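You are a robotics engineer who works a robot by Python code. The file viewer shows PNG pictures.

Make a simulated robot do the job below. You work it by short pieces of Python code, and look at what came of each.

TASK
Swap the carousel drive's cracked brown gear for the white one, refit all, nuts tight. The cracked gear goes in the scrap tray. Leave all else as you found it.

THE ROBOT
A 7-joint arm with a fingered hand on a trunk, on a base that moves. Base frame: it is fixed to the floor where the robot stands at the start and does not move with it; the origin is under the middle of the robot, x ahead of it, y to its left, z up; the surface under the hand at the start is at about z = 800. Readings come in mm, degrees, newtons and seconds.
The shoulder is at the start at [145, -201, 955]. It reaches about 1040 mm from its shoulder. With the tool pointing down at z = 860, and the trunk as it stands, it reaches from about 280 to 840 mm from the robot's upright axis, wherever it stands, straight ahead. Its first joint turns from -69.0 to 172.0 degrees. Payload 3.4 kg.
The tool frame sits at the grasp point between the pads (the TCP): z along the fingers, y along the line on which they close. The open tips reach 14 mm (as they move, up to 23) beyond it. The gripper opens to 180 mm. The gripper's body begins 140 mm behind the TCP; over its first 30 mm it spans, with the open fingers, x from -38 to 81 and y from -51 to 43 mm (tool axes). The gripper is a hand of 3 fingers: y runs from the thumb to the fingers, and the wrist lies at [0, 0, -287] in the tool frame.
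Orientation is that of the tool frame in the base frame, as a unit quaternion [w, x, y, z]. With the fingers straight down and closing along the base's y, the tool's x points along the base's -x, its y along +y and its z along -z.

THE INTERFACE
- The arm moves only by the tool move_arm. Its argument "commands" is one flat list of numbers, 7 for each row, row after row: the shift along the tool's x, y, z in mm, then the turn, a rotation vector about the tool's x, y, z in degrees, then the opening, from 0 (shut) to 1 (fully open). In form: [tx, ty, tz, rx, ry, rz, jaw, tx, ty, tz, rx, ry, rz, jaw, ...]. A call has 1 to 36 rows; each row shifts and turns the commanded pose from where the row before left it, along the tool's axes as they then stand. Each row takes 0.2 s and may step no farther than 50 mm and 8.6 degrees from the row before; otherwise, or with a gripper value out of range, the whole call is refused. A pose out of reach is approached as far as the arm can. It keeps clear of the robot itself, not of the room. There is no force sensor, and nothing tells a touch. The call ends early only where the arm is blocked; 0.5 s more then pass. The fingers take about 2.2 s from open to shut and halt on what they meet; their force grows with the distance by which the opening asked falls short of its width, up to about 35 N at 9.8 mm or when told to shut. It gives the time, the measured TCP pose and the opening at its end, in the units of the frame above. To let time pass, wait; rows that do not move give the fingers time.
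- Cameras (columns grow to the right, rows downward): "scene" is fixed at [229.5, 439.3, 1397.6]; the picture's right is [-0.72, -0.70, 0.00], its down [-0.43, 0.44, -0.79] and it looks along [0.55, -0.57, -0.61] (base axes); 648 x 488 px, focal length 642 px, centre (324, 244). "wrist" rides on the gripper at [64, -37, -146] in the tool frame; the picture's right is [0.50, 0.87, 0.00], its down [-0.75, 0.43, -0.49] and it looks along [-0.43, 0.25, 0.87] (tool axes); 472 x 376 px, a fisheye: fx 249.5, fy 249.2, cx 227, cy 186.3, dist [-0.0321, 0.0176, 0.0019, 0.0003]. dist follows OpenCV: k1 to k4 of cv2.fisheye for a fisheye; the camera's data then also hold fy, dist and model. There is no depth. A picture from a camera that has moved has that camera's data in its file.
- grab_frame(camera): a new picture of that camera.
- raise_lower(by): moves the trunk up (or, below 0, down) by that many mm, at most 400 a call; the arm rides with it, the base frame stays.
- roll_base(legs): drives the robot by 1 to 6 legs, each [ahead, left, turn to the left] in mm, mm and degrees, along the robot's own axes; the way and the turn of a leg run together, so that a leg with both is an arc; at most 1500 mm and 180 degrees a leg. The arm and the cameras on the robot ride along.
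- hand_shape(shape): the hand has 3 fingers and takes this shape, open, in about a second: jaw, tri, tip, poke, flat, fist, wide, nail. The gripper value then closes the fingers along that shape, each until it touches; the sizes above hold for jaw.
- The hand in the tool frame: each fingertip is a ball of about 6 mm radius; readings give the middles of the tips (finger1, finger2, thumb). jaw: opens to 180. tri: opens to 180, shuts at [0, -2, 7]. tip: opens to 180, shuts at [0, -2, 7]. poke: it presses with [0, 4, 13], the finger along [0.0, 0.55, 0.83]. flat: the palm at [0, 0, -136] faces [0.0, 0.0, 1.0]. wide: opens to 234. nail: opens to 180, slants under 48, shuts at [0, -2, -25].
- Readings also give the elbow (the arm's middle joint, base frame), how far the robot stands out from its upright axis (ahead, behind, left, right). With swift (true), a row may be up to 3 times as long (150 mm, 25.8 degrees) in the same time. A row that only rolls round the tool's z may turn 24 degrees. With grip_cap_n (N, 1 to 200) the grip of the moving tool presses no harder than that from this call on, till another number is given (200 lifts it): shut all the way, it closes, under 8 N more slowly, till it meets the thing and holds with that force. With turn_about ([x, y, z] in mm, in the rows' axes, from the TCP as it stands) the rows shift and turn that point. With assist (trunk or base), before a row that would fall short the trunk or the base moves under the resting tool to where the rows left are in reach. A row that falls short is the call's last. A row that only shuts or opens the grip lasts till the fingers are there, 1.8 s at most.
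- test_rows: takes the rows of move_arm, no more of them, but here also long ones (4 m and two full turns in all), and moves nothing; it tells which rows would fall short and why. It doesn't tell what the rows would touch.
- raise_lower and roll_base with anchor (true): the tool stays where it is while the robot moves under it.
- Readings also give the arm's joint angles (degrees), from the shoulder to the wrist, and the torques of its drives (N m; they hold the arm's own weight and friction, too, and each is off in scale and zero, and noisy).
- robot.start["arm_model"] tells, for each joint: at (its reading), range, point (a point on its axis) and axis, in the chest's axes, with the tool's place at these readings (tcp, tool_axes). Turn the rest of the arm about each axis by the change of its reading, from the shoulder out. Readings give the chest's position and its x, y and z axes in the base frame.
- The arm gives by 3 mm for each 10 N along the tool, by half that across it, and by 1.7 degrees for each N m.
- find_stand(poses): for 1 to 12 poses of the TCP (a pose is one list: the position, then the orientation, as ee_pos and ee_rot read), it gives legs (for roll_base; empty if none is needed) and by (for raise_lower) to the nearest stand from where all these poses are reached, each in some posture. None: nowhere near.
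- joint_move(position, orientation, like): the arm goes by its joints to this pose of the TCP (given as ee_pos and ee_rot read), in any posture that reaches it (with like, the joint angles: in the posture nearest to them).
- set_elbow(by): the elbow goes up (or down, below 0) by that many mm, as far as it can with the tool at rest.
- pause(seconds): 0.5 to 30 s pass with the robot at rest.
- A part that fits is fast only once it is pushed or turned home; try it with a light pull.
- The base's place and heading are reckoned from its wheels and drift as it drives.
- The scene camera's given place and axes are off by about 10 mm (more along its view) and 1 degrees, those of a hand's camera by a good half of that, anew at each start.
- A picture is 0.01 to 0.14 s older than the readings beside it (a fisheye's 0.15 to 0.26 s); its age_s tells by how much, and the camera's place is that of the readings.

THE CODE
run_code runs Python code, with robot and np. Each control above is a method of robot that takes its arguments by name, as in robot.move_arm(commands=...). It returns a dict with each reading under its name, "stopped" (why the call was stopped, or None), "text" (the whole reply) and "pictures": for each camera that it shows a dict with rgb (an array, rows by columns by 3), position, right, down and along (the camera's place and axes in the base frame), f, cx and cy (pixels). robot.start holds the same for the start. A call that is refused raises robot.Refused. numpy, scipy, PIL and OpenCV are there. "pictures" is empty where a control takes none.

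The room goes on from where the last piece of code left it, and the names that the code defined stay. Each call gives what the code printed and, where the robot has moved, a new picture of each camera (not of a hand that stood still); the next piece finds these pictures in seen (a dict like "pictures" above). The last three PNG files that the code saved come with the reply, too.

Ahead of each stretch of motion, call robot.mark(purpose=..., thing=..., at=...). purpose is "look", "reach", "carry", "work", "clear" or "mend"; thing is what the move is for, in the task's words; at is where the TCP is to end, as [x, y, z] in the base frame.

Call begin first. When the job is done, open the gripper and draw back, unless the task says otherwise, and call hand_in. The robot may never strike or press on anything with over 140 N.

Request:
begin()

```text
The code runs in /workdir/runs/start0.
t: 0.0
ee_pos: [470.8, -231.2, 1019.8]
ee_rot: [0.0, 0.001, 1.0, 0.0]
opening: 179.8
shape: jaw
fingertips: [[83.7, 47.8, 6.1], [-83.3, 48.1, 7.0], [-0.2, -95.9, 7.9]]
joint angles: [165.9, 55.0, -99.5, 101.3, -53.8, 115.2, 142.1]
joint torques: [14.21, -9.12, 7.11, -4.3, 0.83, 0.05, -0.01]
elbow: [303.5, -495.1, 1140.5]
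trunk travel left (down, up): [-70.0, 473.0]
robot x, y, heading: [3.0, 2.3, -0.2]
stands out: [580.0, 256.0, 239.0, 580.0]
chest position: [131.6, -5.2, 961.9]
chest axes: [[0.9043, 0.002, -0.427], [0.0, 1.0, 0.0047], [0.427, -0.0043, 0.9042]]
at 0 s; pictures: scene, wrist
```

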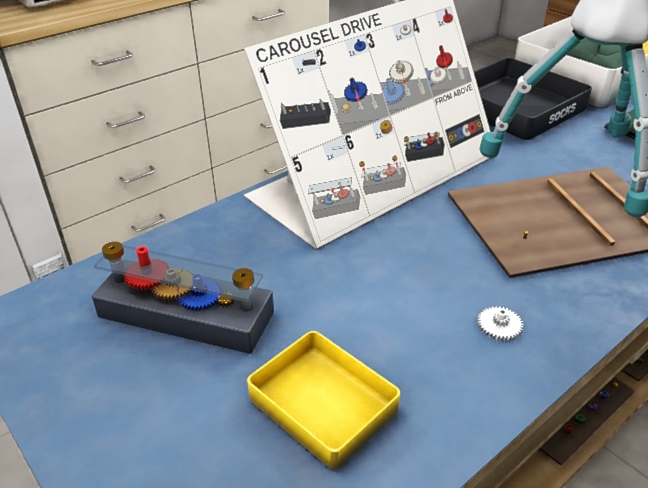

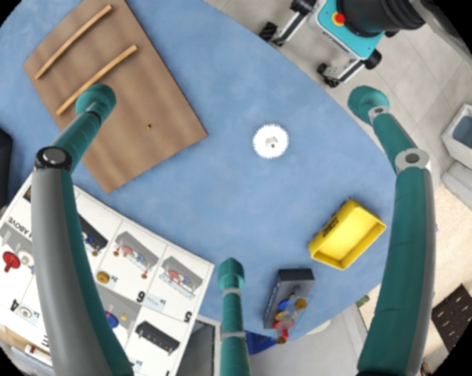

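```python
from PIL import Image
import cv2, json
print(robot.start.keys())
print(robot.start['text'])
print(robot.start['arm_model'])
P=robot.start['pictures']
for k,v in P.items():
    print(k,{a:(b if a!='rgb' else b.shape) for a,b in v.items()})
def crop(img,box,s,name):
    im=Image.fromarray(np.asarray(img,dtype=np.uint8)).crop(box)
    im=im.resize((int(im.width*s),int(im.height*s)),Image.BICUBIC); im.save(name)
crop(P['scene']['rgb'],(80,220,300,370),5,'a.png')
crop(P['scene']['rgb'],(235,0,500,250),4.5,'b.png')
crop(P['wrist']['rgb'],(0,0,472,376),2.6,'c.png')
```

```text
dict_keys(['stopped', 'text', 't', 'ee_pos', 'ee_rot', 'opening', 'shape', 'fingertips', 'joint angles', 'joint torques', 'elbow', 'trunk travel left (down, up)', 'robot x, y, heading', 'stands out', 'chest position', 'chest axes', 'pictures', 'arm_model'])
t: 0.0
ee_pos: [470.8, -231.2, 1019.8]
ee_rot: [0.0, 0.001, 1.0, 0.0]
opening: 179.8
shape: jaw
fingertips: [[83.7, 47.8, 6.1], [-83.3, 48.1, 7.0], [-0.2, -95.9, 7.9]]
joint angles: [165.9, 55.0, -99.5, 101.3, -53.8, 115.2, 142.1]
joint torques: [14.21, -9.12, 7.11, -4.3, 0.83, 0.05, -0.01]
elbow: [303.5, -495.1, 1140.5]
trunk travel left (down, up): [-70.0, 473.0]
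robot x, y, heading: [3.0, 2.3, -0.2]
stands out: [580.0, 256.0, 239.0, 580.0]
chest position: [131.6, -5.2, 961.9]
chest axes: [[0.9043, 0.002, -0.427], [0.0, 1.0, 0.0047], [0.427, -0.0043, 0.9042]]
{'at': [165.88, 54.97, -99.5, 101.3, -53.85, 115.17, 142.09], 'range': [[-66.0, 170.0], [-23.0, 147.0], [-147.0, 147.0], [2.0, 144.0], [-164.0, 164.0], [-115.0, 115.0], [-172.0, 172.0]], 'point': [[14.9, -121.5, -0.4], [14.8, -196.4, 0.0], [30.4, -290.7, 64.7], [78.3, -492.5, 239.6], [121.4, -433.0, 332.2], [151.9, -218.9, 458.5], [175.6, -219.4, 408.9]], 'axis': [[-0.002, -1.0, 0.0043], [0.971, -0.003, -0.2392], [0.1356, -0.8168, 0.5608], [-0.9251, 0.0982, 0.3668], [0.3212, 0.7176, 0.618], [-0.7092, 0.6147, -0.3452], [0.4314, -0.0088, -0.9021]], 'slides': [False, False, False, False, False, False, False], 'tcp': [275.8, -221.5, 199.4], 'tool_axes': [[-0.9022, 0.0004, -0.4314], [0.0042, 1.0, -0.0078], [0.4314, -0.0088, -0.9021]]}
scene {'position': array([ 229.5,  439.3, 1397.6]), 'right': array([-0.7188, -0.6953,  0.    ]), 'down': array([-0.4263,  0.4407, -0.79  ]), 'along': array([ 0.5493, -0.5678, -0.6131]), 'f': 642.2, 'cx': 324.0, 'cy': 244.0, 'age_s': 0.063, 'rgb': (488, 648, 3)}
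wrist {'position': array([ 407.3, -268. , 1164.6]), 'right': array([-0.4989,  0.8666,  0.0017]), 'down': array([0.7544, 0.4334, 0.493 ]), 'along': array([ 0.4266,  0.2473, -0.8699]), 'f': 249.5, 'cx': 227.0, 'cy': 186.3, 'fy': 249.2, 'dist': array([-0.0321,  0.0176,  0.0019,  0.0003]), 'model': 'fisheye', 'age_s': 0.181, 'rgb': (376, 472, 3)}
at 0 s; pictures: a.png, b.png, c.png
```

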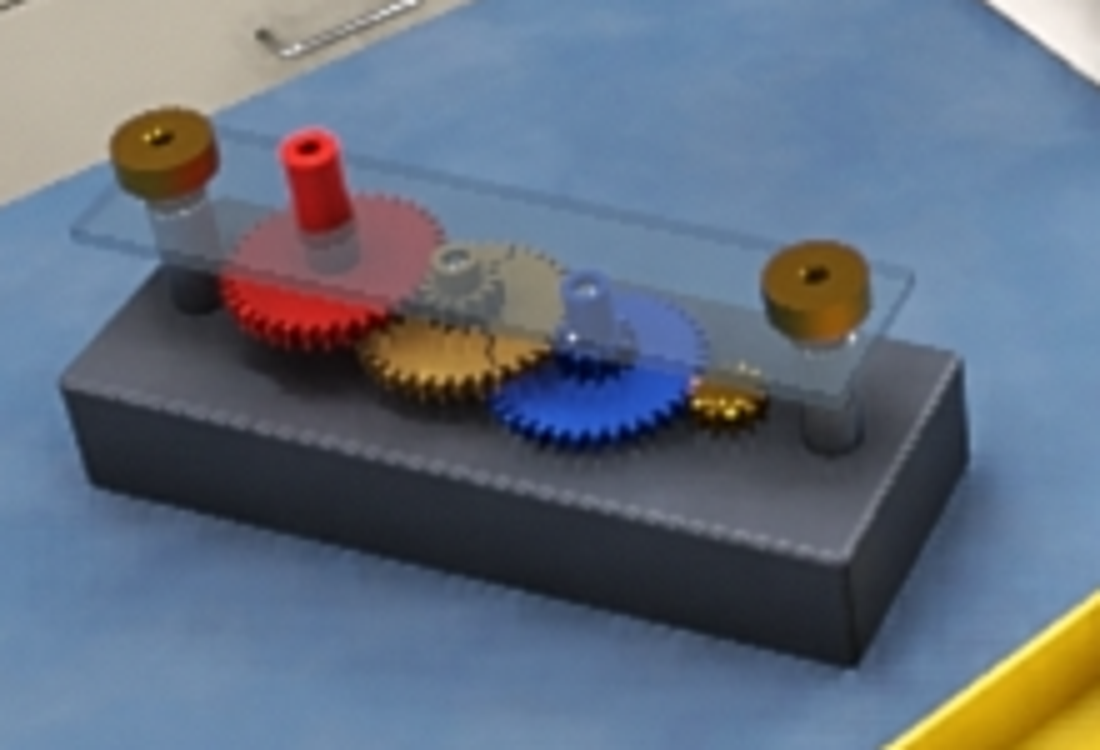

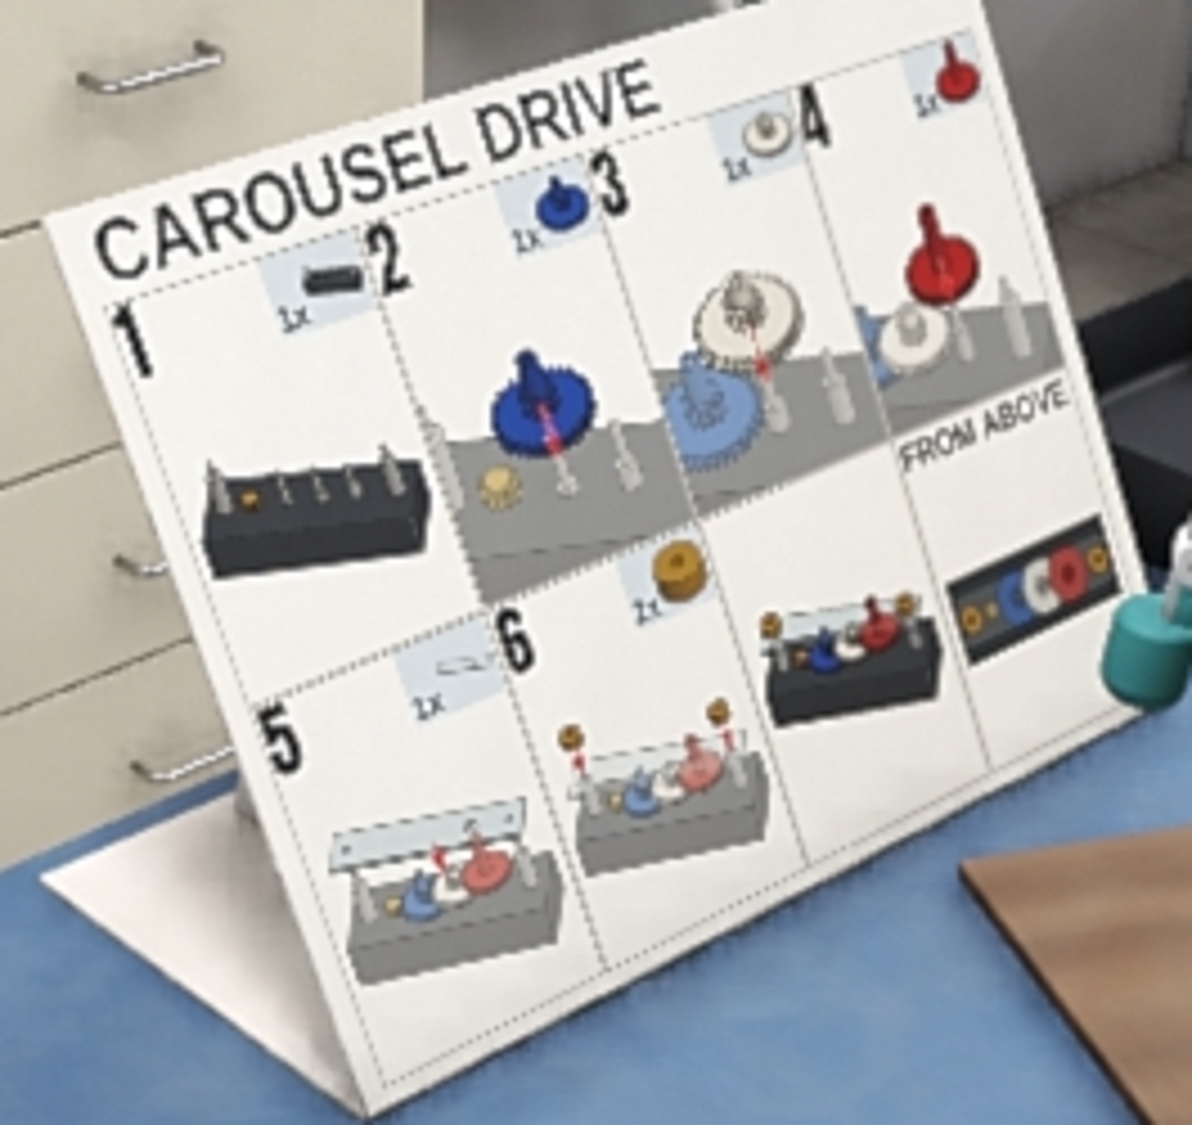

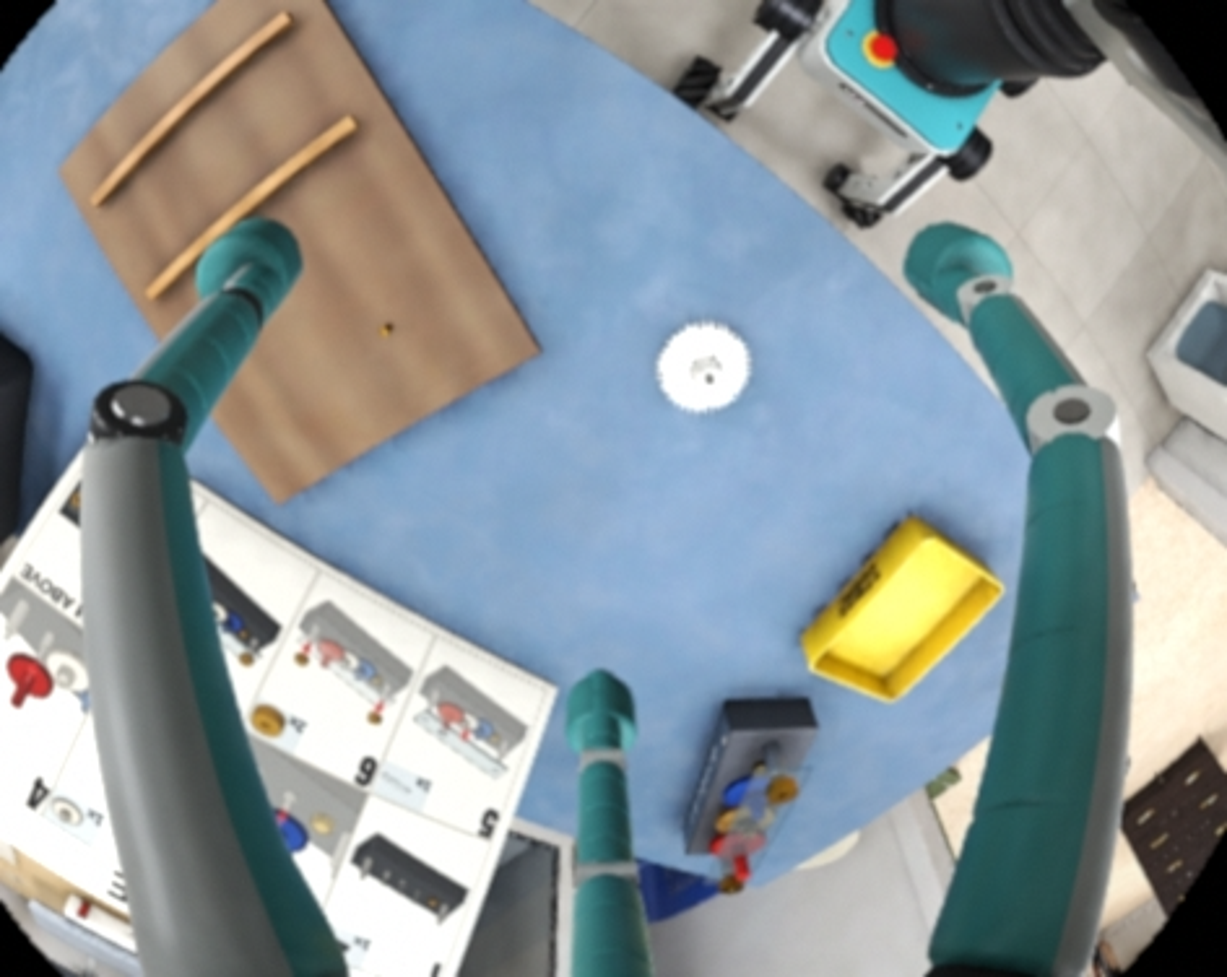

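```python
from scipy.spatial.transform import Rotation as Rot
from scipy.optimize import least_squares
def ray(c,u,v):
    if c.get('model')=='fisheye':
        x=(u-c['cx'])/c['f']; y=(v-c['cy'])/c['fy']; td=np.hypot(x,y); k=c['dist']; t=td
        for _ in range(20):
            t=t-(t*(1+k[0]*t**2+k[1]*t**4+k[2]*t**6+k[3]*t**8)-td)/(1+3*k[0]*t**2+5*k[1]*t**4+7*k[2]*t**6+9*k[3]*t**8)
        s=np.sin(t)/max(td,1e-9); d=np.array([x*s,y*s,np.cos(t)])
    else:
        d=np.array([(u-c['cx'])/c['f'],(v-c['cy'])/c['f'],1.0])
    d=d[0]*np.array(c['right'])+d[1]*np.array(c['down'])+d[2]*np.array(c['along'])
    return np.array(c['position'],float),d/np.linalg.norm(d)
def proj(c,p):
    p=np.asarray(p,float); q=p-np.array(c['position']); x=q@np.array(c['right']); y=q@np.array(c['down']); z=q@np.array(c['along'])
    if c.get('model')=='fisheye':
        r=np.hypot(x,y); t=np.arctan2(r,z); k=c['dist']; td=t*(1+k[0]*t**2+k[1]*t**4+k[2]*t**6+k[3]*t**8)
        r=np.maximum(r,1e-9)
        return np.stack([c['cx']+c['f']*td*x/r,c['cy']+c['fy']*td*y/r],-1)
    return np.stack([c['cx']+c['f']*x/z,c['cy']+c['f']*y/z],-1)
def onz(c,u,v,z):
    o,d=ray(c,u,v); return o+d*(z-o[2])/d[2]
def tri(obs):
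    A=np.zeros((3,3));b=np.zeros(3);R=[]
    for c,u,v in obs:
        o,d=ray(c,u,v);M=np.eye(3)-np.outer(d,d);A+=M;b+=M@o;R.append((o,M))
    p=np.linalg.solve(A,b); return p,[round(float(np.linalg.norm(M@(p-o))),1) for o,M in R]
np.set_printoptions(precision=1,suppress=True)
S0,W0=P['scene'],P['wrist']
print('white',tri([(S0,501,313),(W0,709/2.6,378/2.6)]))
print('board corner',tri([(S0,511,275),(W0,540/2.6,351/2.6)]))
print('board corner2',tri([(S0,448,192),(W0,283/2.6,501/2.6)]))
print('peg',tri([(S0,526,235),(W0,387/2.6,329/2.6)]))
print('sheet corner',tri([(S0,317,248),(W0,556/2.6,686/2.6)]))
print('nutA',tri([(S0,80+815/5,220+272/5),(W0,784/2.6,789/2.6)]))
print('nutB',tri([(S0,80+160/5,220+135/5),(W0,733/2.6,884/2.6)]))
print('red',tri([(S0,80+310/5,220+147/5),(W0,742/2.6,875/2.6)]))
print('basecorner',tri([(S0,80+850/5,220+562/5),(W0,817/2.6,725/2.6)]))
print('basecorner',tri([(S0,80+960/5,220+352/5),(W0,724/2.6,729/2.6)]))
print('basecorner low',tri([(S0,80+855/5,220+665/5),(W0,808/2.6,698/2.6)]))
print('tray',tri([(S0,314,332),(W0,804/2.6,645/2.6)]),tri([(S0,400,392),(W0,915/2.6,518/2.6)]),tri([(S0,334,452),(W0,1001/2.6,588/2.6)]),tri([(S0,248,379),(W0,890/2.6,700/2.6)]))
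crop(S0['rgb'],(440,150,648,350),5,'a.png')
crop(W0['rgb'],(230,180,400,350),6,'b.png')
crop(W0['rgb'],(0,170,230,376),5,'c.png')
```

```text
white (array([ 481.2, -147.2,  822.8]), [0.2, 0.2])
board corner (array([ 518.4, -236.1,  810.6]), [0.9, 0.9])
board corner2 (array([ 701.2, -345.9,  811.5]), [2.5, 2.5])
peg (array([ 545.2, -320.1,  820.9]), [0.3, 0.3])
sheet corner (array([761.3, -95.6, 804.3]), [0.3, 0.3])
nutA (array([709.3,  82.5, 890. ]), [2.8, 2.8])
nutB (array([871.9, 163.7, 889.6]), [2.4, 2.4])
red (array([834.1, 143.2, 897.6]), [0.1, 0.1])
basecorner (array([675.5, 107.1, 835.9]), [0.2, 0.2])
basecorner (array([714.6,  35.8, 833.7]), [0.1, 0.1])
basecorner low (array([676.2, 108.8, 801.6]), [0.9, 0.9])
tray (array([623.4,  44.7, 821.5]), [5.8, 5.8]) (array([490.9,  41.4, 820.2]), [4.0, 4.0]) (array([490.8, 154.9, 830.7]), [0.3, 0.3]) (array([625.8, 153.9, 831.9]), [0.7, 0.7])
at 0 s; pictures: a.png, b.png, c.png
```

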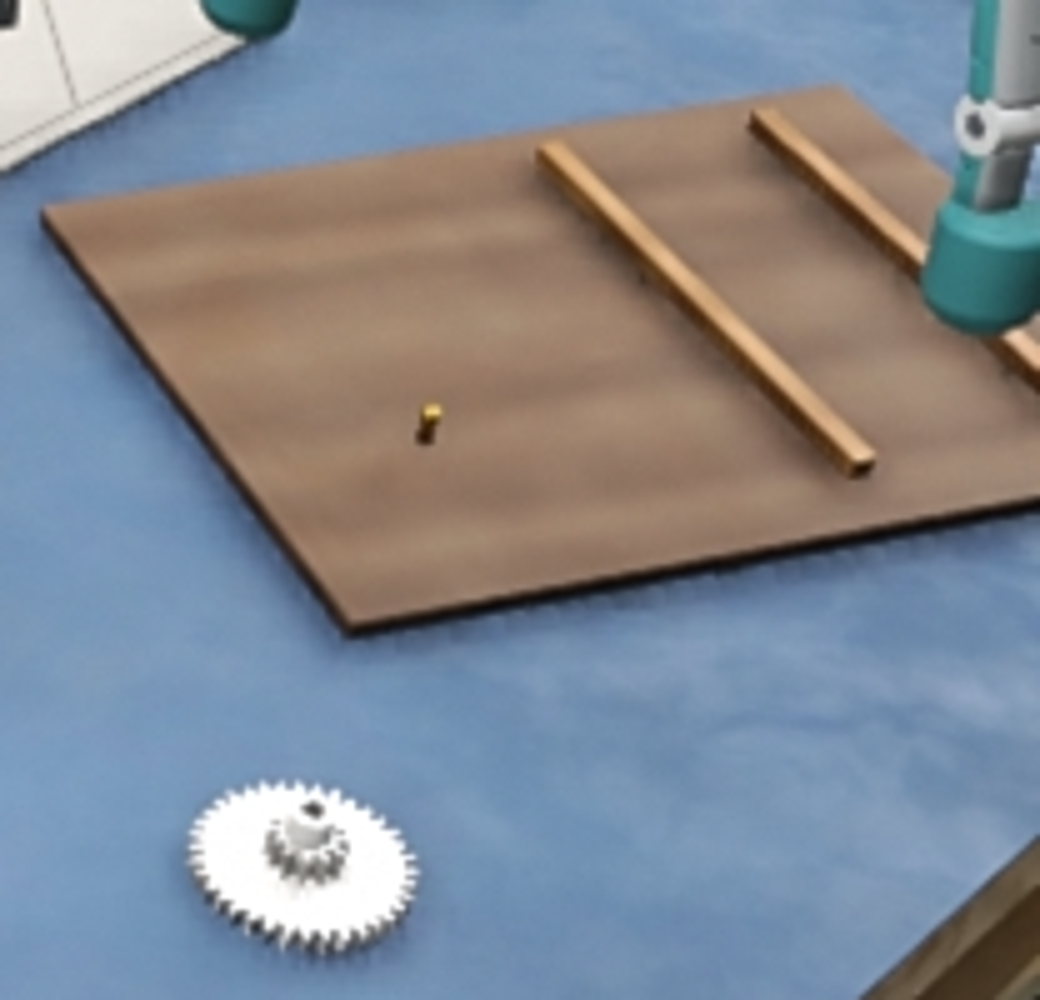

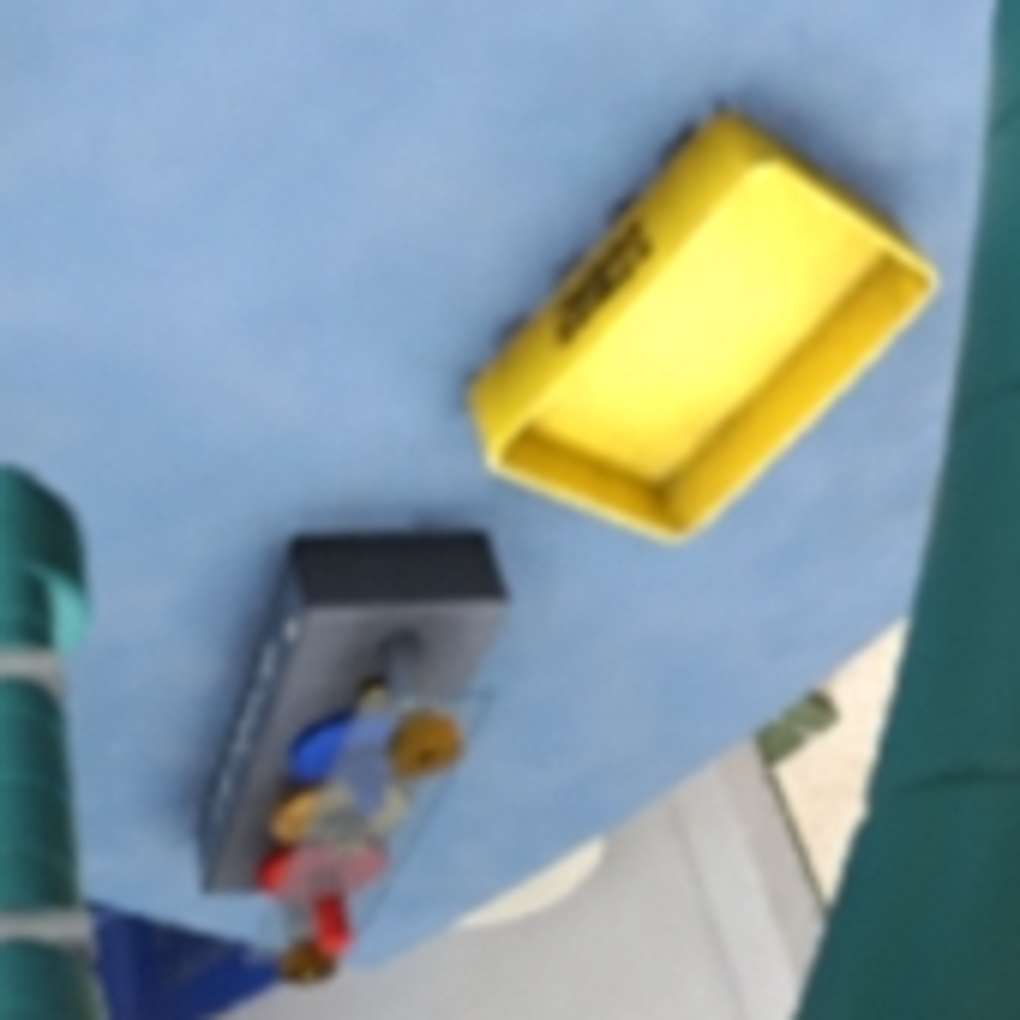

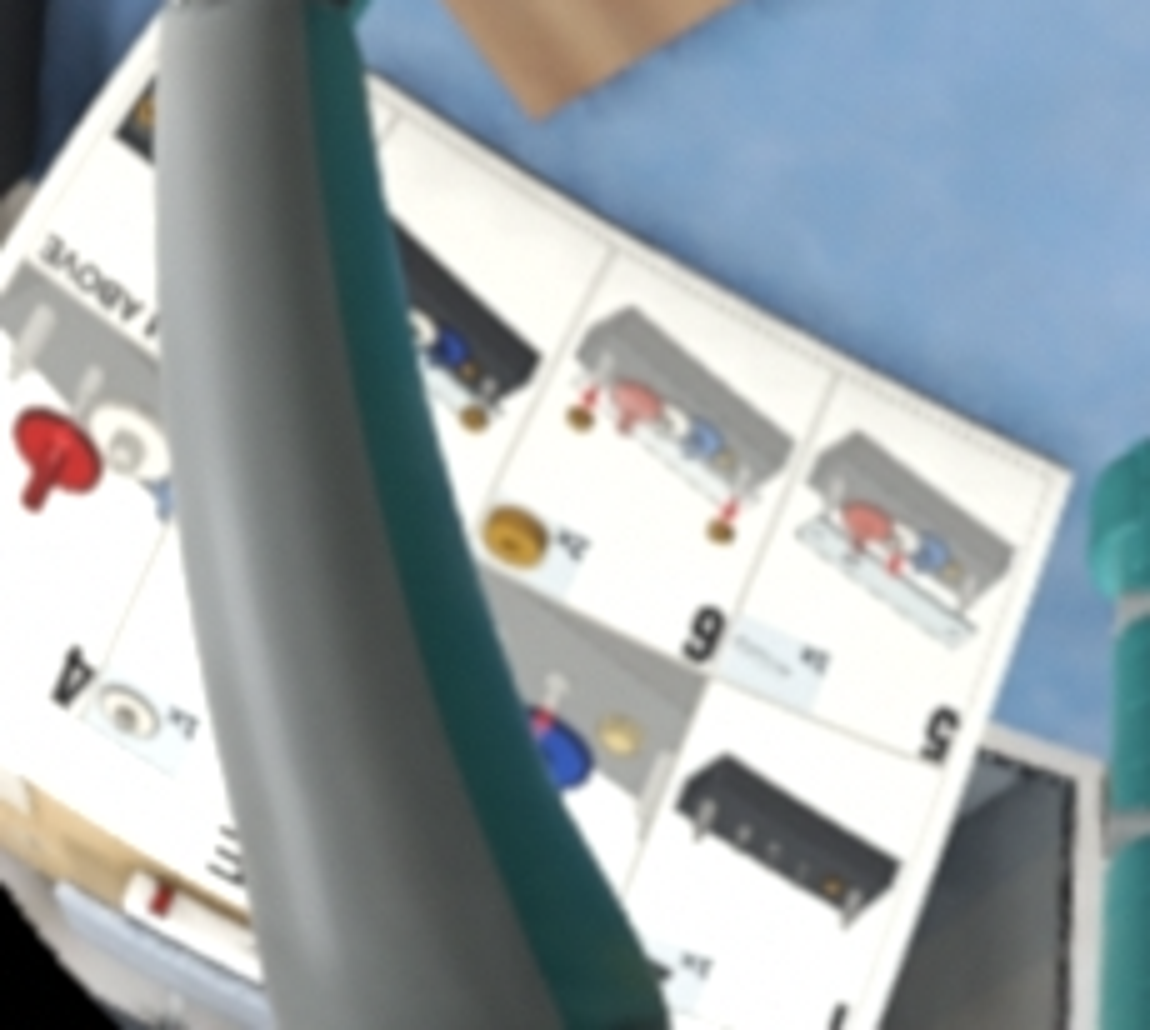

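```python
for uv in [(648,318),(560,398),(465,486)]: print('edge',onz(S0,*uv,802))
for uv in [(530,0),(700,110),(850,245),(950,360)]: print('edgeW',onz(W0,uv[0]/2.6,uv[1]/2.6,802))
for uv in [(0,296),(100,252),(0,410),(30,486)]: print('far edge',onz(S0,*uv,802))
print('rail1',tri([(S0,440+550/5,150+148/5),(W0,153/2.6,293/2.6)]),tri([(S0,440+862/5,150+458/5),(W0,351/2.6,124/2.6)]))
print('rail2',tri([(S0,440+762/5,150+113/5),(W0,97/2.6,200/2.6)]),onz(W0,287/2.6,18/2.6,819))
print('board',onz(W0,62/2.6,170/2.6,811))
print('wheels',onz(W0,695/2.6,82/2.6,40),onz(W0,850/2.6,200/2.6,40), 'estop',onz(W0,882/2.6,48/2.6,350))
print('sheet top',onz(S0,245,47,1000),onz(S0,245,195,802),onz(S0,487,165,802))
R0=Rot.from_quat([0.001,1,0,0])
tips=np.array(robot.start['ee_pos'])+R0.apply(np.array(robot.start['fingertips']))
print(proj(S0,tips),proj(W0,tips))
def qd(yaw):
    q=(Rot.from_euler('z',yaw,degrees=True)*Rot.from_quat([0,1,0,0])).as_quat(); return [q[3],q[0],q[1],q[2]]
poses=[[872,164,890]+qd(0),[872,164,960]+qd(0),[709,82,890]+qd(0),[481,-147,820]+qd(0),[545,-320,840]+qd(0),[620,-460,830]+qd(0),[558,98,840]+qd(0)]
print(robot.find_stand(poses=poses))
crop(S0['rgb'],(460,0,648,230),5,'a.png')
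crop(S0['rgb'],(440,290,648,488),5,'b.png')
```

```text
edge [ 345.8 -294.7  802. ]
edge [365.3 -93.3 802. ]
edge [380.5  76.8 802. ]
edgeW [ 344.9 -340.   802. ]
edgeW [ 354.5 -229.4  802. ]
edgeW [ 369.8 -113.6  802. ]
edgeW [386.3  -7.2 802. ]
far edge [1001.4  279.8  802. ]
far edge [989.3 133.5 802. ]
far edge [813.8 364.2 802. ]
far edge [698.8 384.7 802. ]
rail1 (array([ 590.1, -474.2,  827.9]), [1.0, 1.0]) (array([ 446.1, -389. ,  824.1]), [2.2, 2.2])
rail2 (array([ 546.8, -534. ,  834.1]), [0.5, 0.5]) [ 407.  -456.6  819. ]
board [ 547.1 -593.2  811. ]
wheels [ 204.8 -181.4   40. ] [221.9 162.3  40. ] estop [ 68.8 -33.3 350. ]
sheet top [1053.6 -222.9 1000. ] [ 951.6 -116.5  802. ] [ 713.6 -482.5  802. ]
[[627.8 207.6]
 [490.9 153. ]
 [611.  135.5]] [[352.5 106.7]
 [226.9 267.1]
 [102.7 107.2]]
{'stopped': None, 'text': 'legs: [[150.0, 150.0, 0.0], [0.0, 0.0, 15.0]]\nby: 0.0', 'legs': [[150.0, 150.0, 0.0], [0.0, 0.0, 15.0]], 'by': 0.0, 'pictures': {}}
at 0 s; pictures: scene, wrist, a.png, b.png
```

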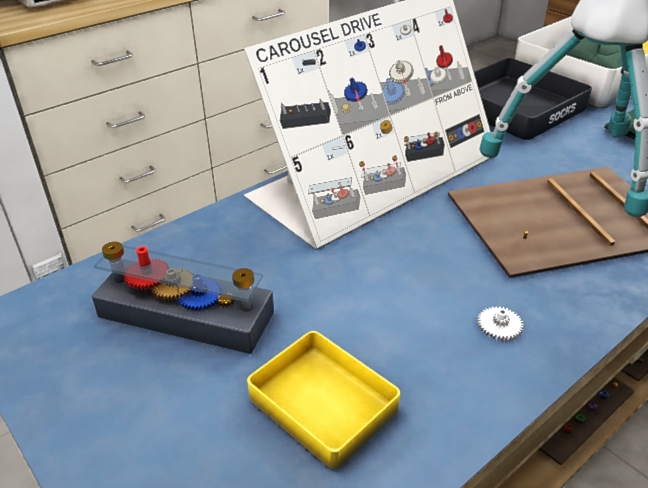

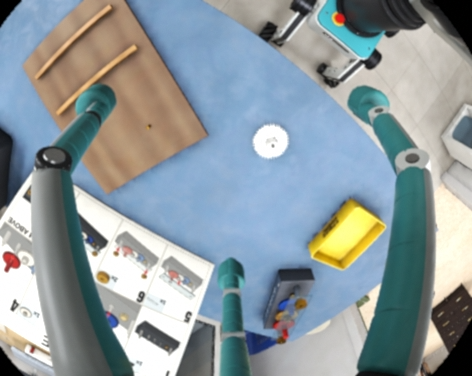

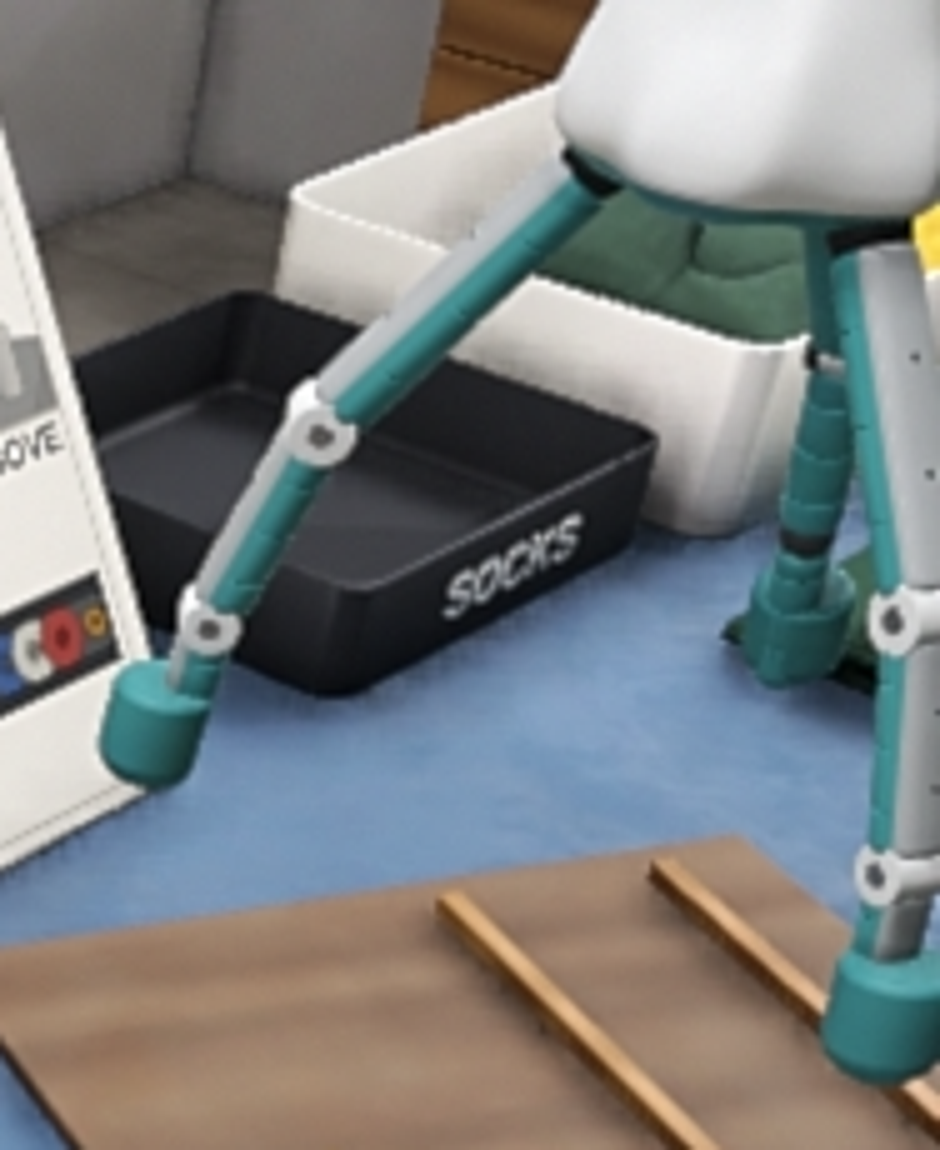

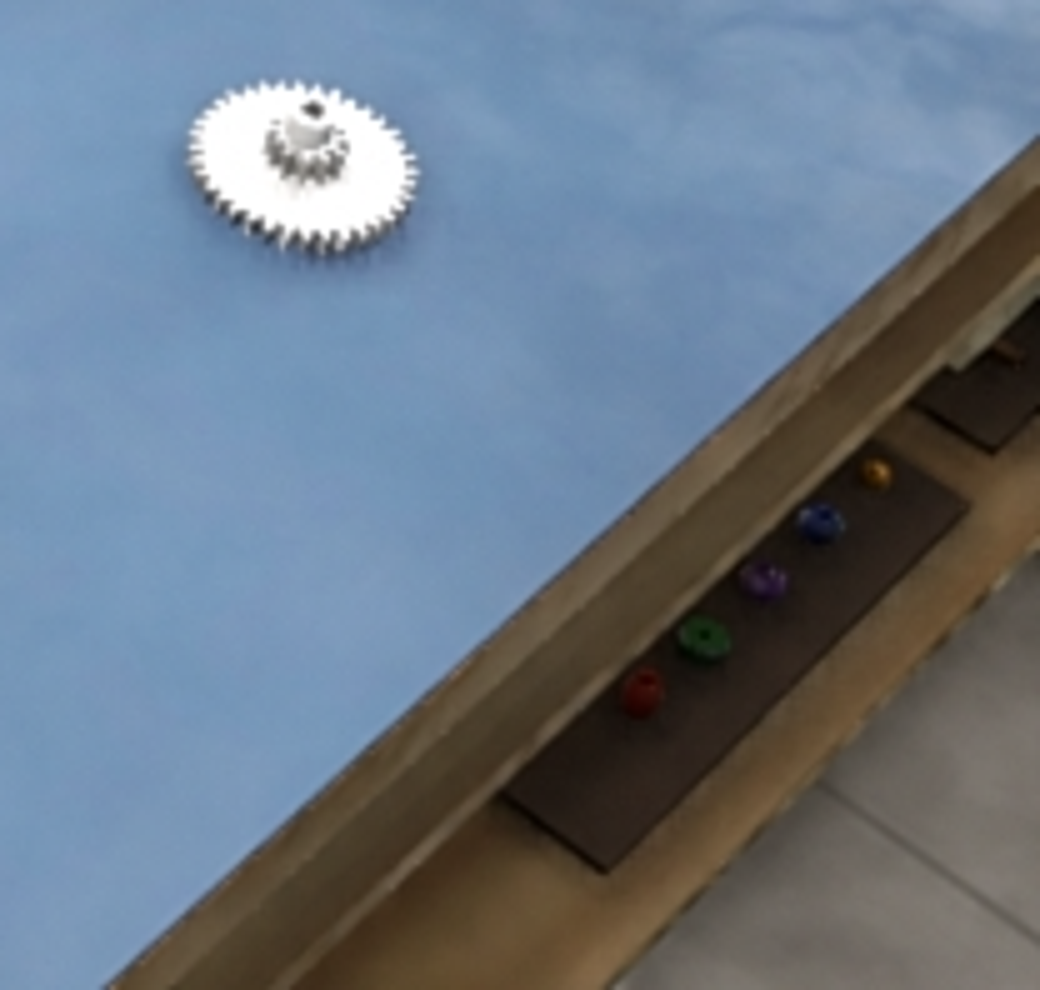

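```python
for z in [100,200,300,400,500]: print(z,onz(S0,563,488,z),onz(S0,648,402,z))
print(proj(W0,[229,439,0]),proj(W0,[229,439,800]))
for uv in [(441,137),(470,105),(445,178),(470,205),(432,200)]: print(uv,onz(W0,*uv,0),onz(W0,*uv,300))
AM=robot.start['arm_model']
q0=np.array(AM['at']); RNG=np.array(AM['range']); PT=np.array(AM['point']); AX=np.array(AM['axis']); AX=AX/np.linalg.norm(AX,axis=1)[:,None]
def fk(q,cp,ca):
    R=np.eye(3); t=np.zeros(3); pts=[]
    for i in range(7):
        pts.append(R@PT[i]+t)
        Ri=Rot.from_rotvec(AX[i]*np.radians(q[i]-q0[i])).as_matrix()
        t=R@(PT[i]-Ri@PT[i])+t; R=R@Ri
    C=np.array(ca).T
    return C@(R@np.array(AM['tcp'])+t)+cp, C@R@np.array(AM['tool_axes']).T, np.array([C@p+cp for p in pts])
CP0=np.array(robot.start['chest position']); CA0=np.array(robot.start['chest axes'])
print(fk(q0,CP0,CA0))
def ik6(p,cp,ca,qi):
    def f(x):
        q=np.r_[x,0]; pp,R,_=fk(q,cp,ca)
        return np.r_[pp-p,300*(R[:,2]-[0,0,-1]),0.02*(x-qi[:6])]
    r=least_squares(f,np.clip(qi[:6],RNG[:6,0]+1,RNG[:6,1]-1),bounds=(RNG[:6,0],RNG[:6,1]))
    return r.x,np.linalg.norm(r.fun[:6])
T={'nutB':[872,164,885],'nutBup':[872,164,940],'nutA':[709,82,885],'nutAup':[709,82,960],'white':[481,-147,815],'peg':[545,-320,850],'rails':[497,-463,830],'railsup':[497,-463,900],'tray':[558,98,830]}
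for bx,by,h in [(80,200,0),(90,250,0),(100,250,-5),(80,200,10),(150,150,15)]:
    Rz=Rot.from_euler('z',h,degrees=True).as_matrix()
    cp=Rz@CP0+[bx,by,0]; ca=CA0@Rz.T
    print(bx,by,h)
    for k,p in T.items():
        x,e=ik6(np.array(p,float),cp,ca,np.array([140,45,-90,70,-40,90,0.])); print('  ',k,x,round(e,1))
```

```text
100 [ 399.7 -497.2  100. ] [ 360.9 -862.6  100. ]
200 [ 386.6 -425.   200. ] [ 350.8 -762.3  200. ]
300 [ 373.5 -352.9  300. ] [ 340.7 -662.   300. ]
400 [ 360.4 -280.7  400. ] [ 330.5 -561.6  400. ]
500 [ 347.3 -208.5  500. ] [ 320.4 -461.3  500. ]
[361.5 109.1] [482.3 183.4]
(441, 137) [ -40.4 1091.6    0. ] [ 74.9 741.4 300. ]
(470, 105) [-398.9 1180.8    0. ] [-191.3  807.6  300. ]
(445, 178) [ 120.6 1415.7    0. ] [194.4 982.  300. ]
(470, 205) [  59.4 2050.8    0. ] [ 149.1 1453.4  300. ]
(432, 200) [ 313.5 1458.6    0. ] [ 337.7 1013.8  300. ]
(array([ 466.1, -227. , 1023.4]), array([[-1.,  0.,  0.],
       [ 0.,  1., -0.],
       [-0., -0., -1.]]), array([[ 144.9, -126.7,  954.6],
       [ 145. , -201.6,  954.7],
       [ 186.7, -296.1, 1006.1],
       [ 304.7, -498.6, 1142.8],
       [ 383.2, -439.4, 1208.4],
       [ 464.7, -225.8, 1310.6],
       [ 465. , -226. , 1255.6]]))
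80 200 0
   nutB [ 139.8    8.7 -112.1   38.7  -61.    98.4] 0.0
   nutBup [ 142.5    4.5 -113.1   28.6  -59.1  104.6] 0.0
   nutA [ 145.6   37.1 -102.6   87.7  -66.1   97.3] 0.0
   nutAup [ 150.9   34.1 -101.5   80.   -62.3  104. ] 0.0
   white [140.6  90.2 -89.3 127.3 -73.4 110.7] 0.0
   peg [ 82.8  94.3 -32.3  97.5 -83.9 115. ] 0.1
   rails [114.4 100.7 -64.1  81.6 -93.8 115. ] 0.0
   railsup [ 70.4 104.5 -22.9  75.8 -85.3 115. ] 0.0
   tray [142.7  45.  -96.4 118.2 -66.6  92.6] 0.0
90 250 0
   nutB [ 141.    16.4 -111.2   46.9  -62.9   97.7] 0.0
   nutBup [ 144.1   12.9 -111.8   38.7  -61.   103.3] 0.0
   nutA [ 146.    43.8 -102.3   90.8  -67.7   99.3] 0.0
   nutAup [ 151.5   40.5 -101.1   83.1  -64.   106. ] 0.0
   white [139.2  97.1 -86.7 124.1 -76.3 114.2] 0.0
   peg [ 92.7  96.7 -42.7  91.6 -86.4 115. ] 0.1
   rails [112.9  99.9 -61.8  72.5 -98.  115. ] 0.0
   railsup [ 66.4 104.  -19.4  66.2 -89.2 115. ] 0.1
   tray [142.8  53.7 -95.9 121.5 -67.3  95.6] 0.0
100 250 -5
   nutB [ 140.5    9.1 -111.    43.1  -61.    97.6] 0.0
   nutBup [ 143.5    5.4 -111.7   34.2  -59.   103.5] 0.0
   nutA [ 145.6   37.2 -102.2   89.1  -66.    97.2] 0.0
   nutAup [ 151.    34.3 -100.9   81.5  -62.1  104. ] 0.0
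   white [140.2  90.4 -89.6 124.2 -75.1 111. ] 0.0
   peg [ 170.    88.2 -119.4   92.2  -87.2  115. ] 8.9
   rails [111.   94.4 -60.   74.1 -97.3 115. ] 0.1
   railsup [ 40.7 116.9 -18.1  69.  -65.5  98.4] 0.0
   tray [142.8  46.9 -96.  120.  -66.4  93.1] 0.0
80 200 10
   nutB [ 142.3   26.5 -111.3   53.   -65.7   98.2] 0.0
   nutBup [ 145.7   23.2 -111.7   45.7  -63.9  103.5] 0.0
   nutA [ 146.6   52.2 -101.3   94.7  -69.6  102.2] 0.0
   nutAup [ 152.2   48.4 -100.1   87.   -66.   109.1] 0.0
   white [128.5 107.1 -73.6 129.1 -73.7 115. ] 0.0
   peg [108.  109.4 -57.8  97.8 -83.8 115. ] 0.0
   rails [114.6 114.3 -64.2  79.5 -94.8 115. ] 0.0
   railsup [ 91.  115.9 -45.   73.6 -86.2 115. ] 0.0
   tray [143.   59.7 -94.9 124.4 -67.4  97.9] 0.0
150 150 15
   nutB [ 144.8   36.1 -107.1   73.   -67.6   98.1] 0.0
   nutBup [ 148.6   33.5 -106.7   67.2  -65.4  103.1] 0.0
   nutA [146.9  57.  -96.4 108.5 -66.8 103.6] 0.0
   nutAup [152.5  53.3 -94.4 100.7 -62.2 110.6] 0.0
   white [125.2 119.9 -63.5 142.2 -63.7 115. ] 0.0
   peg [112.2 126.4 -59.9 111.7 -77.3 115. ] 0.0
   rails [114.3 132.9 -65.3  93.1 -88.1 114.1] 0.0
   railsup [100.9 133.4 -54.7  87.5 -80.5 115. ] 0.0
   tray [143.9  57.4 -90.5 135.  -62.1  95.6] 0.0
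at 0 s; pictures: none, as the robot has not moved
```

```python
for dz,pitch,dx in [(120,25,0),(200,25,0),(200,15,-30),(300,10,-50)]:
    bx,by=90,220
    ca=Rot.from_euler('y',pitch,degrees=True).as_matrix().T
    cp=CP0+[bx+dx,by,dz]
    print(dz,pitch)
    for k,p in T.items():
        x,e=ik6(np.array(p,float),cp,ca,np.array([130,45,-90,70,-40,80,0.])); print('  ',k,x,round(e,1))
```

```text
120 25
   nutB [ 132.6   16.9 -112.1   54.8  -66.3   86.7] 0.0
   nutBup [ 136.3   15.7 -111.4   51.4  -64.3   91.5] 0.0
   nutA [ 136.1   43.  -105.1   97.7  -74.6   87.5] 0.0
   nutAup [ 141.6   41.8 -102.5   93.8  -69.7   94.3] 0.0
   white [122.2  99.9 -92.1 132.2 -87.1  94.7] 0.0
   peg [122.  100.5 -87.1 102.3 -88.9 100.1] 0.0
   rails [114.6 106.3 -84.1  83.9 -90.3  95.9] 0.0
   railsup [119.2 104.  -76.2  81.7 -93.6 107.9] 0.0
   tray [ 131.5   49.3 -102.2  125.9  -80.7   84. ] 0.0
200 25
   nutB [ 126.8   17.4 -113.5   56.8  -69.    80.1] 0.0
   nutBup [ 130.8   17.2 -112.5   55.8  -67.2   84.6] 0.0
   nutA [ 130.    43.  -108.4   99.3  -80.    80.3] 0.0
   nutAup [ 135.7   43.  -105.3   97.9  -74.9   87.1] 0.0
   white [ 115.1   99.3 -100.1  131.7  -96.4   82.6] 0.0
   peg [116.4 101.2 -94.3 103.  -90.7  87.4] 0.0
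   rails [110.8 106.3 -93.7  84.  -87.9  82.8] 0.0
   railsup [114.1 106.5 -85.2  84.1 -90.   94.3] 0.0
   tray [ 124.5   48.1 -107.7  125.8  -90.7   77.5] 0.0
200 15
   nutB [ 115.8   13.1 -116.4   47.1  -65.4   80.5] 0.0
   nutBup [ 119.8   12.8 -115.5   45.9  -63.9   85. ] 0.0
   nutA [ 122.    40.  -112.8   93.5  -77.1   77.8] 0.0
   nutAup [ 127.7   40.1 -110.1   92.1  -72.6   84.6] 0.0
   white [ 111.2   94.9 -105.9  127.5  -96.    82.7] 0.0
   peg [ 113.1   96.9 -100.7   99.   -91.1   87.8] 0.0
   rails [108.1 102.2 -99.   80.6 -89.5  84.4] 0.0
   railsup [112.  102.3 -91.1  80.7 -92.2  95.8] 0.0
   tray [ 117.9   46.2 -112.3  120.9  -88.5   74.2] 0.0
300 10
   nutB [ 101.3    8.4 -119.3   36.4  -64.8   74.5] 0.0
   nutBup [ 106.     9.5 -118.4   38.7  -64.1   78.2] 0.0
   nutA [ 109.5   36.1 -118.2   87.6  -80.4   68. ] 0.0
   nutAup [ 115.6   37.6 -115.7   89.3  -76.6   74.5] 0.0
   white [ 102.4   86.5 -119.   119.5 -103.4   67. ] 0.0
   peg [ 105.3   90.9 -114.1   93.1  -90.8   71.5] 0.0
   rails [ 101.7   95.4 -115.    74.2  -83.3   67.9] 0.0
   railsup [ 105.5   98.7 -106.1   77.3  -88.3   79.8] 0.0
   tray [ 105.    41.6 -119.2  113.2  -96.7   64.6] 0.0
at 0 s; pictures: none, as the robot has not moved
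```

```python
robot.mark(purpose="reach",thing="near nut of the carousel drive",at=[471,-231,1020])
r=robot.raise_lower(by=130,anchor=True)
print(r['text'])
```

```text
t: 2.7
ee_pos: [471.0, -231.0, 1019.5]
ee_rot: [-0.001, 0.001, 1.0, 0.001]
opening: 179.8
shape: jaw
fingertips: [[83.7, 47.8, 6.1], [-83.3, 48.1, 7.0], [-0.2, -95.9, 7.9]]
joint angles: [144.0, 56.9, -110.4, 106.2, -64.2, 99.3, 137.3]
joint torques: [17.02, -7.62, 8.84, -3.52, 0.91, 0.06, 0.0]
elbow: [260.0, -508.6, 1239.5]
trunk travel left (down, up): [-200.0, 343.0]
robot x, y, heading: [3.0, 2.3, -0.2]
stands out: [572.0, 256.0, 239.0, 593.0]
chest position: [61.7, -5.6, 1090.7]
chest axes: [[0.9801, 0.001, -0.1987], [0.0, 1.0, 0.0048], [0.1987, -0.0047, 0.9801]]
at 3 s; pictures: scene, wrist
```

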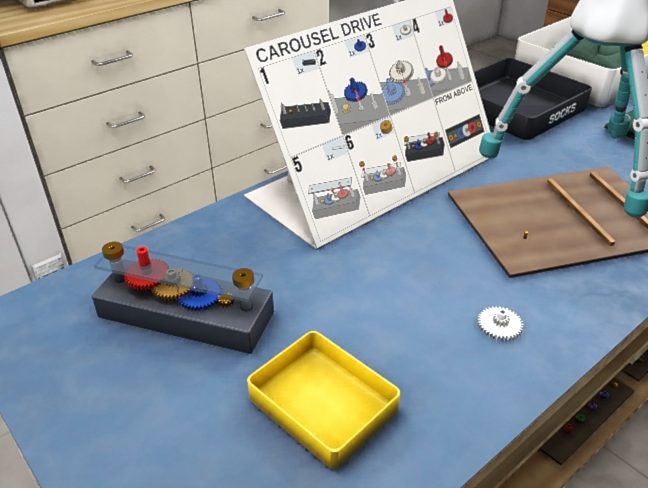

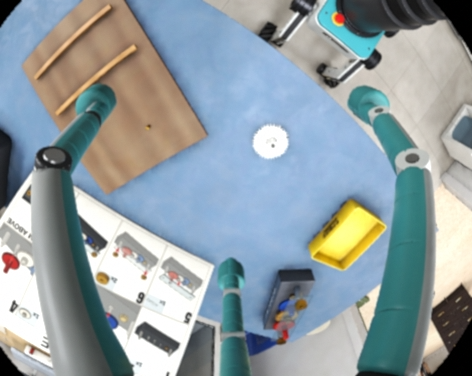

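```python
CP1=np.array(r['chest position']); CA1=np.array(r['chest axes'])
for k,p in T.items():
    x,e=ik6(np.array(p,float),CP1+[120,250,0],CA1,np.array([125,45,-105,70,-60,80,0.])); print('  ',k,x,round(e,1))
W1=seen['wrist']
robot.mark(purpose="reach",thing="near nut of the carousel drive",at=[591,19,1020])
r=robot.roll_base(legs=[[120,250,0]])
print(r['text'])
```

```text
nutB [ 116.5   14.5 -114.1   43.5  -65.3   87.5] 0.0
   nutBup [ 120.    13.  -113.6   39.7  -63.8   92.5] 0.0
   nutA [ 125.2   42.4 -112.6   90.8  -72.5   84.1] 0.0
   nutAup [ 130.6   41.3 -110.3   87.3  -68.4   91.1] 0.0
   white [ 119.8   97.4 -104.4  124.   -89.7   94.7] 0.0
   peg [ 122.2   95.4 -101.5   92.8  -91.5   99.6] 0.0
   rails [117.8  99.5 -97.7  73.3 -95.2  97.6] 0.0
   railsup [123.8  97.3 -91.8  71.4 -99.6 108.6] 0.0
   tray [ 123.9   51.4 -112.3  120.5  -80.    79.4] 0.0
t: 5.2
ee_pos: [591.8, 9.9, 1021.1]
ee_rot: [0.0, 0.003, 1.0, 0.001]
opening: 179.8
shape: jaw
fingertips: [[83.7, 47.8, 6.1], [-83.3, 48.1, 7.0], [-0.2, -95.9, 7.9]]
joint angles: [144.0, 56.9, -110.4, 106.3, -64.2, 99.4, 137.3]
joint torques: [17.0, -8.4, 8.78, -3.57, 0.95, 0.04, 0.04]
elbow: [375.6, -263.6, 1240.7]
trunk travel left (down, up): [-197.0, 345.0]
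robot x, y, heading: [119.7, 245.1, -0.2]
stands out: [572.0, 275.0, 263.0, 593.0]
chest position: [185.0, 238.2, 1090.9]
chest axes: [[0.98, -0.0039, -0.1988], [0.0049, 1.0, 0.0047], [0.1988, -0.0056, 0.98]]
at 5 s; pictures: scene, wrist
```

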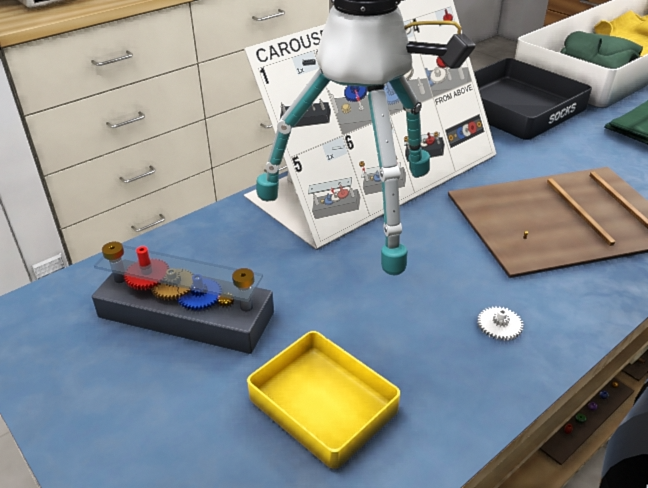

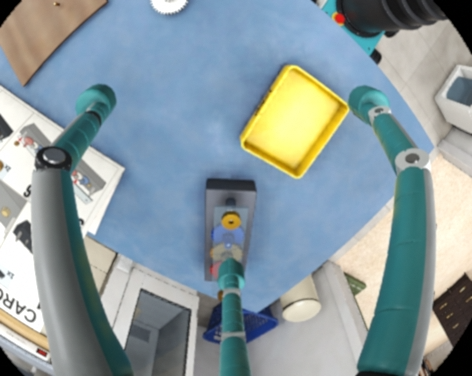

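```python
LOG=[]
def log(r,tag,pics=None):
    pics=pics or r.get('pictures') or {}
    LOG.append(dict(tag=tag,r={k:v for k,v in r.items() if k!='pictures'},pics=pics)); return LOG[-1]
log(r,'stand',seen)
S2,W2=seen['scene'],seen['wrist']
print(r['ee_pos'],r['ee_rot'],W2['position'],W2['along'].tolist())
def pose(r):
    q=r['ee_rot']; return np.array(r['ee_pos'],float),Rot.from_quat([q[1],q[2],q[3],q[0]])
def tipsw(r):
    p,R=pose(r); return p+R.apply(np.array(r['fingertips']))
def view(c,box,s,name,pts=None,col=(255,0,255)):
    im=Image.fromarray(np.asarray(c['rgb'],dtype=np.uint8)).crop(box)
    im=np.array(im.resize((int(im.width*s),int(im.height*s)),Image.BICUBIC))
    if pts is not None:
        for uv in np.atleast_2d(proj(c,pts)):
            cv2.circle(im,(int(round((uv[0]+0.5-box[0])*s)),int(round((uv[1]+0.5-box[1])*s))),2,col,-1)
    Image.fromarray(im).save(name)
view(S2,(240,0,490,290),4,'a.png',tipsw(r))
view(W2,(180,160,290,300),8,'b.png',np.vstack([tipsw(r),[[709,82,890]]]))
```

```text
[591.8, 9.9, 1021.1] [0.0, 0.003, 1.0, 0.001] [ 529.1  -27.1 1165.1] [0.4268, 0.246, -0.8702]
at 5 s; pictures: a.png, b.png
```

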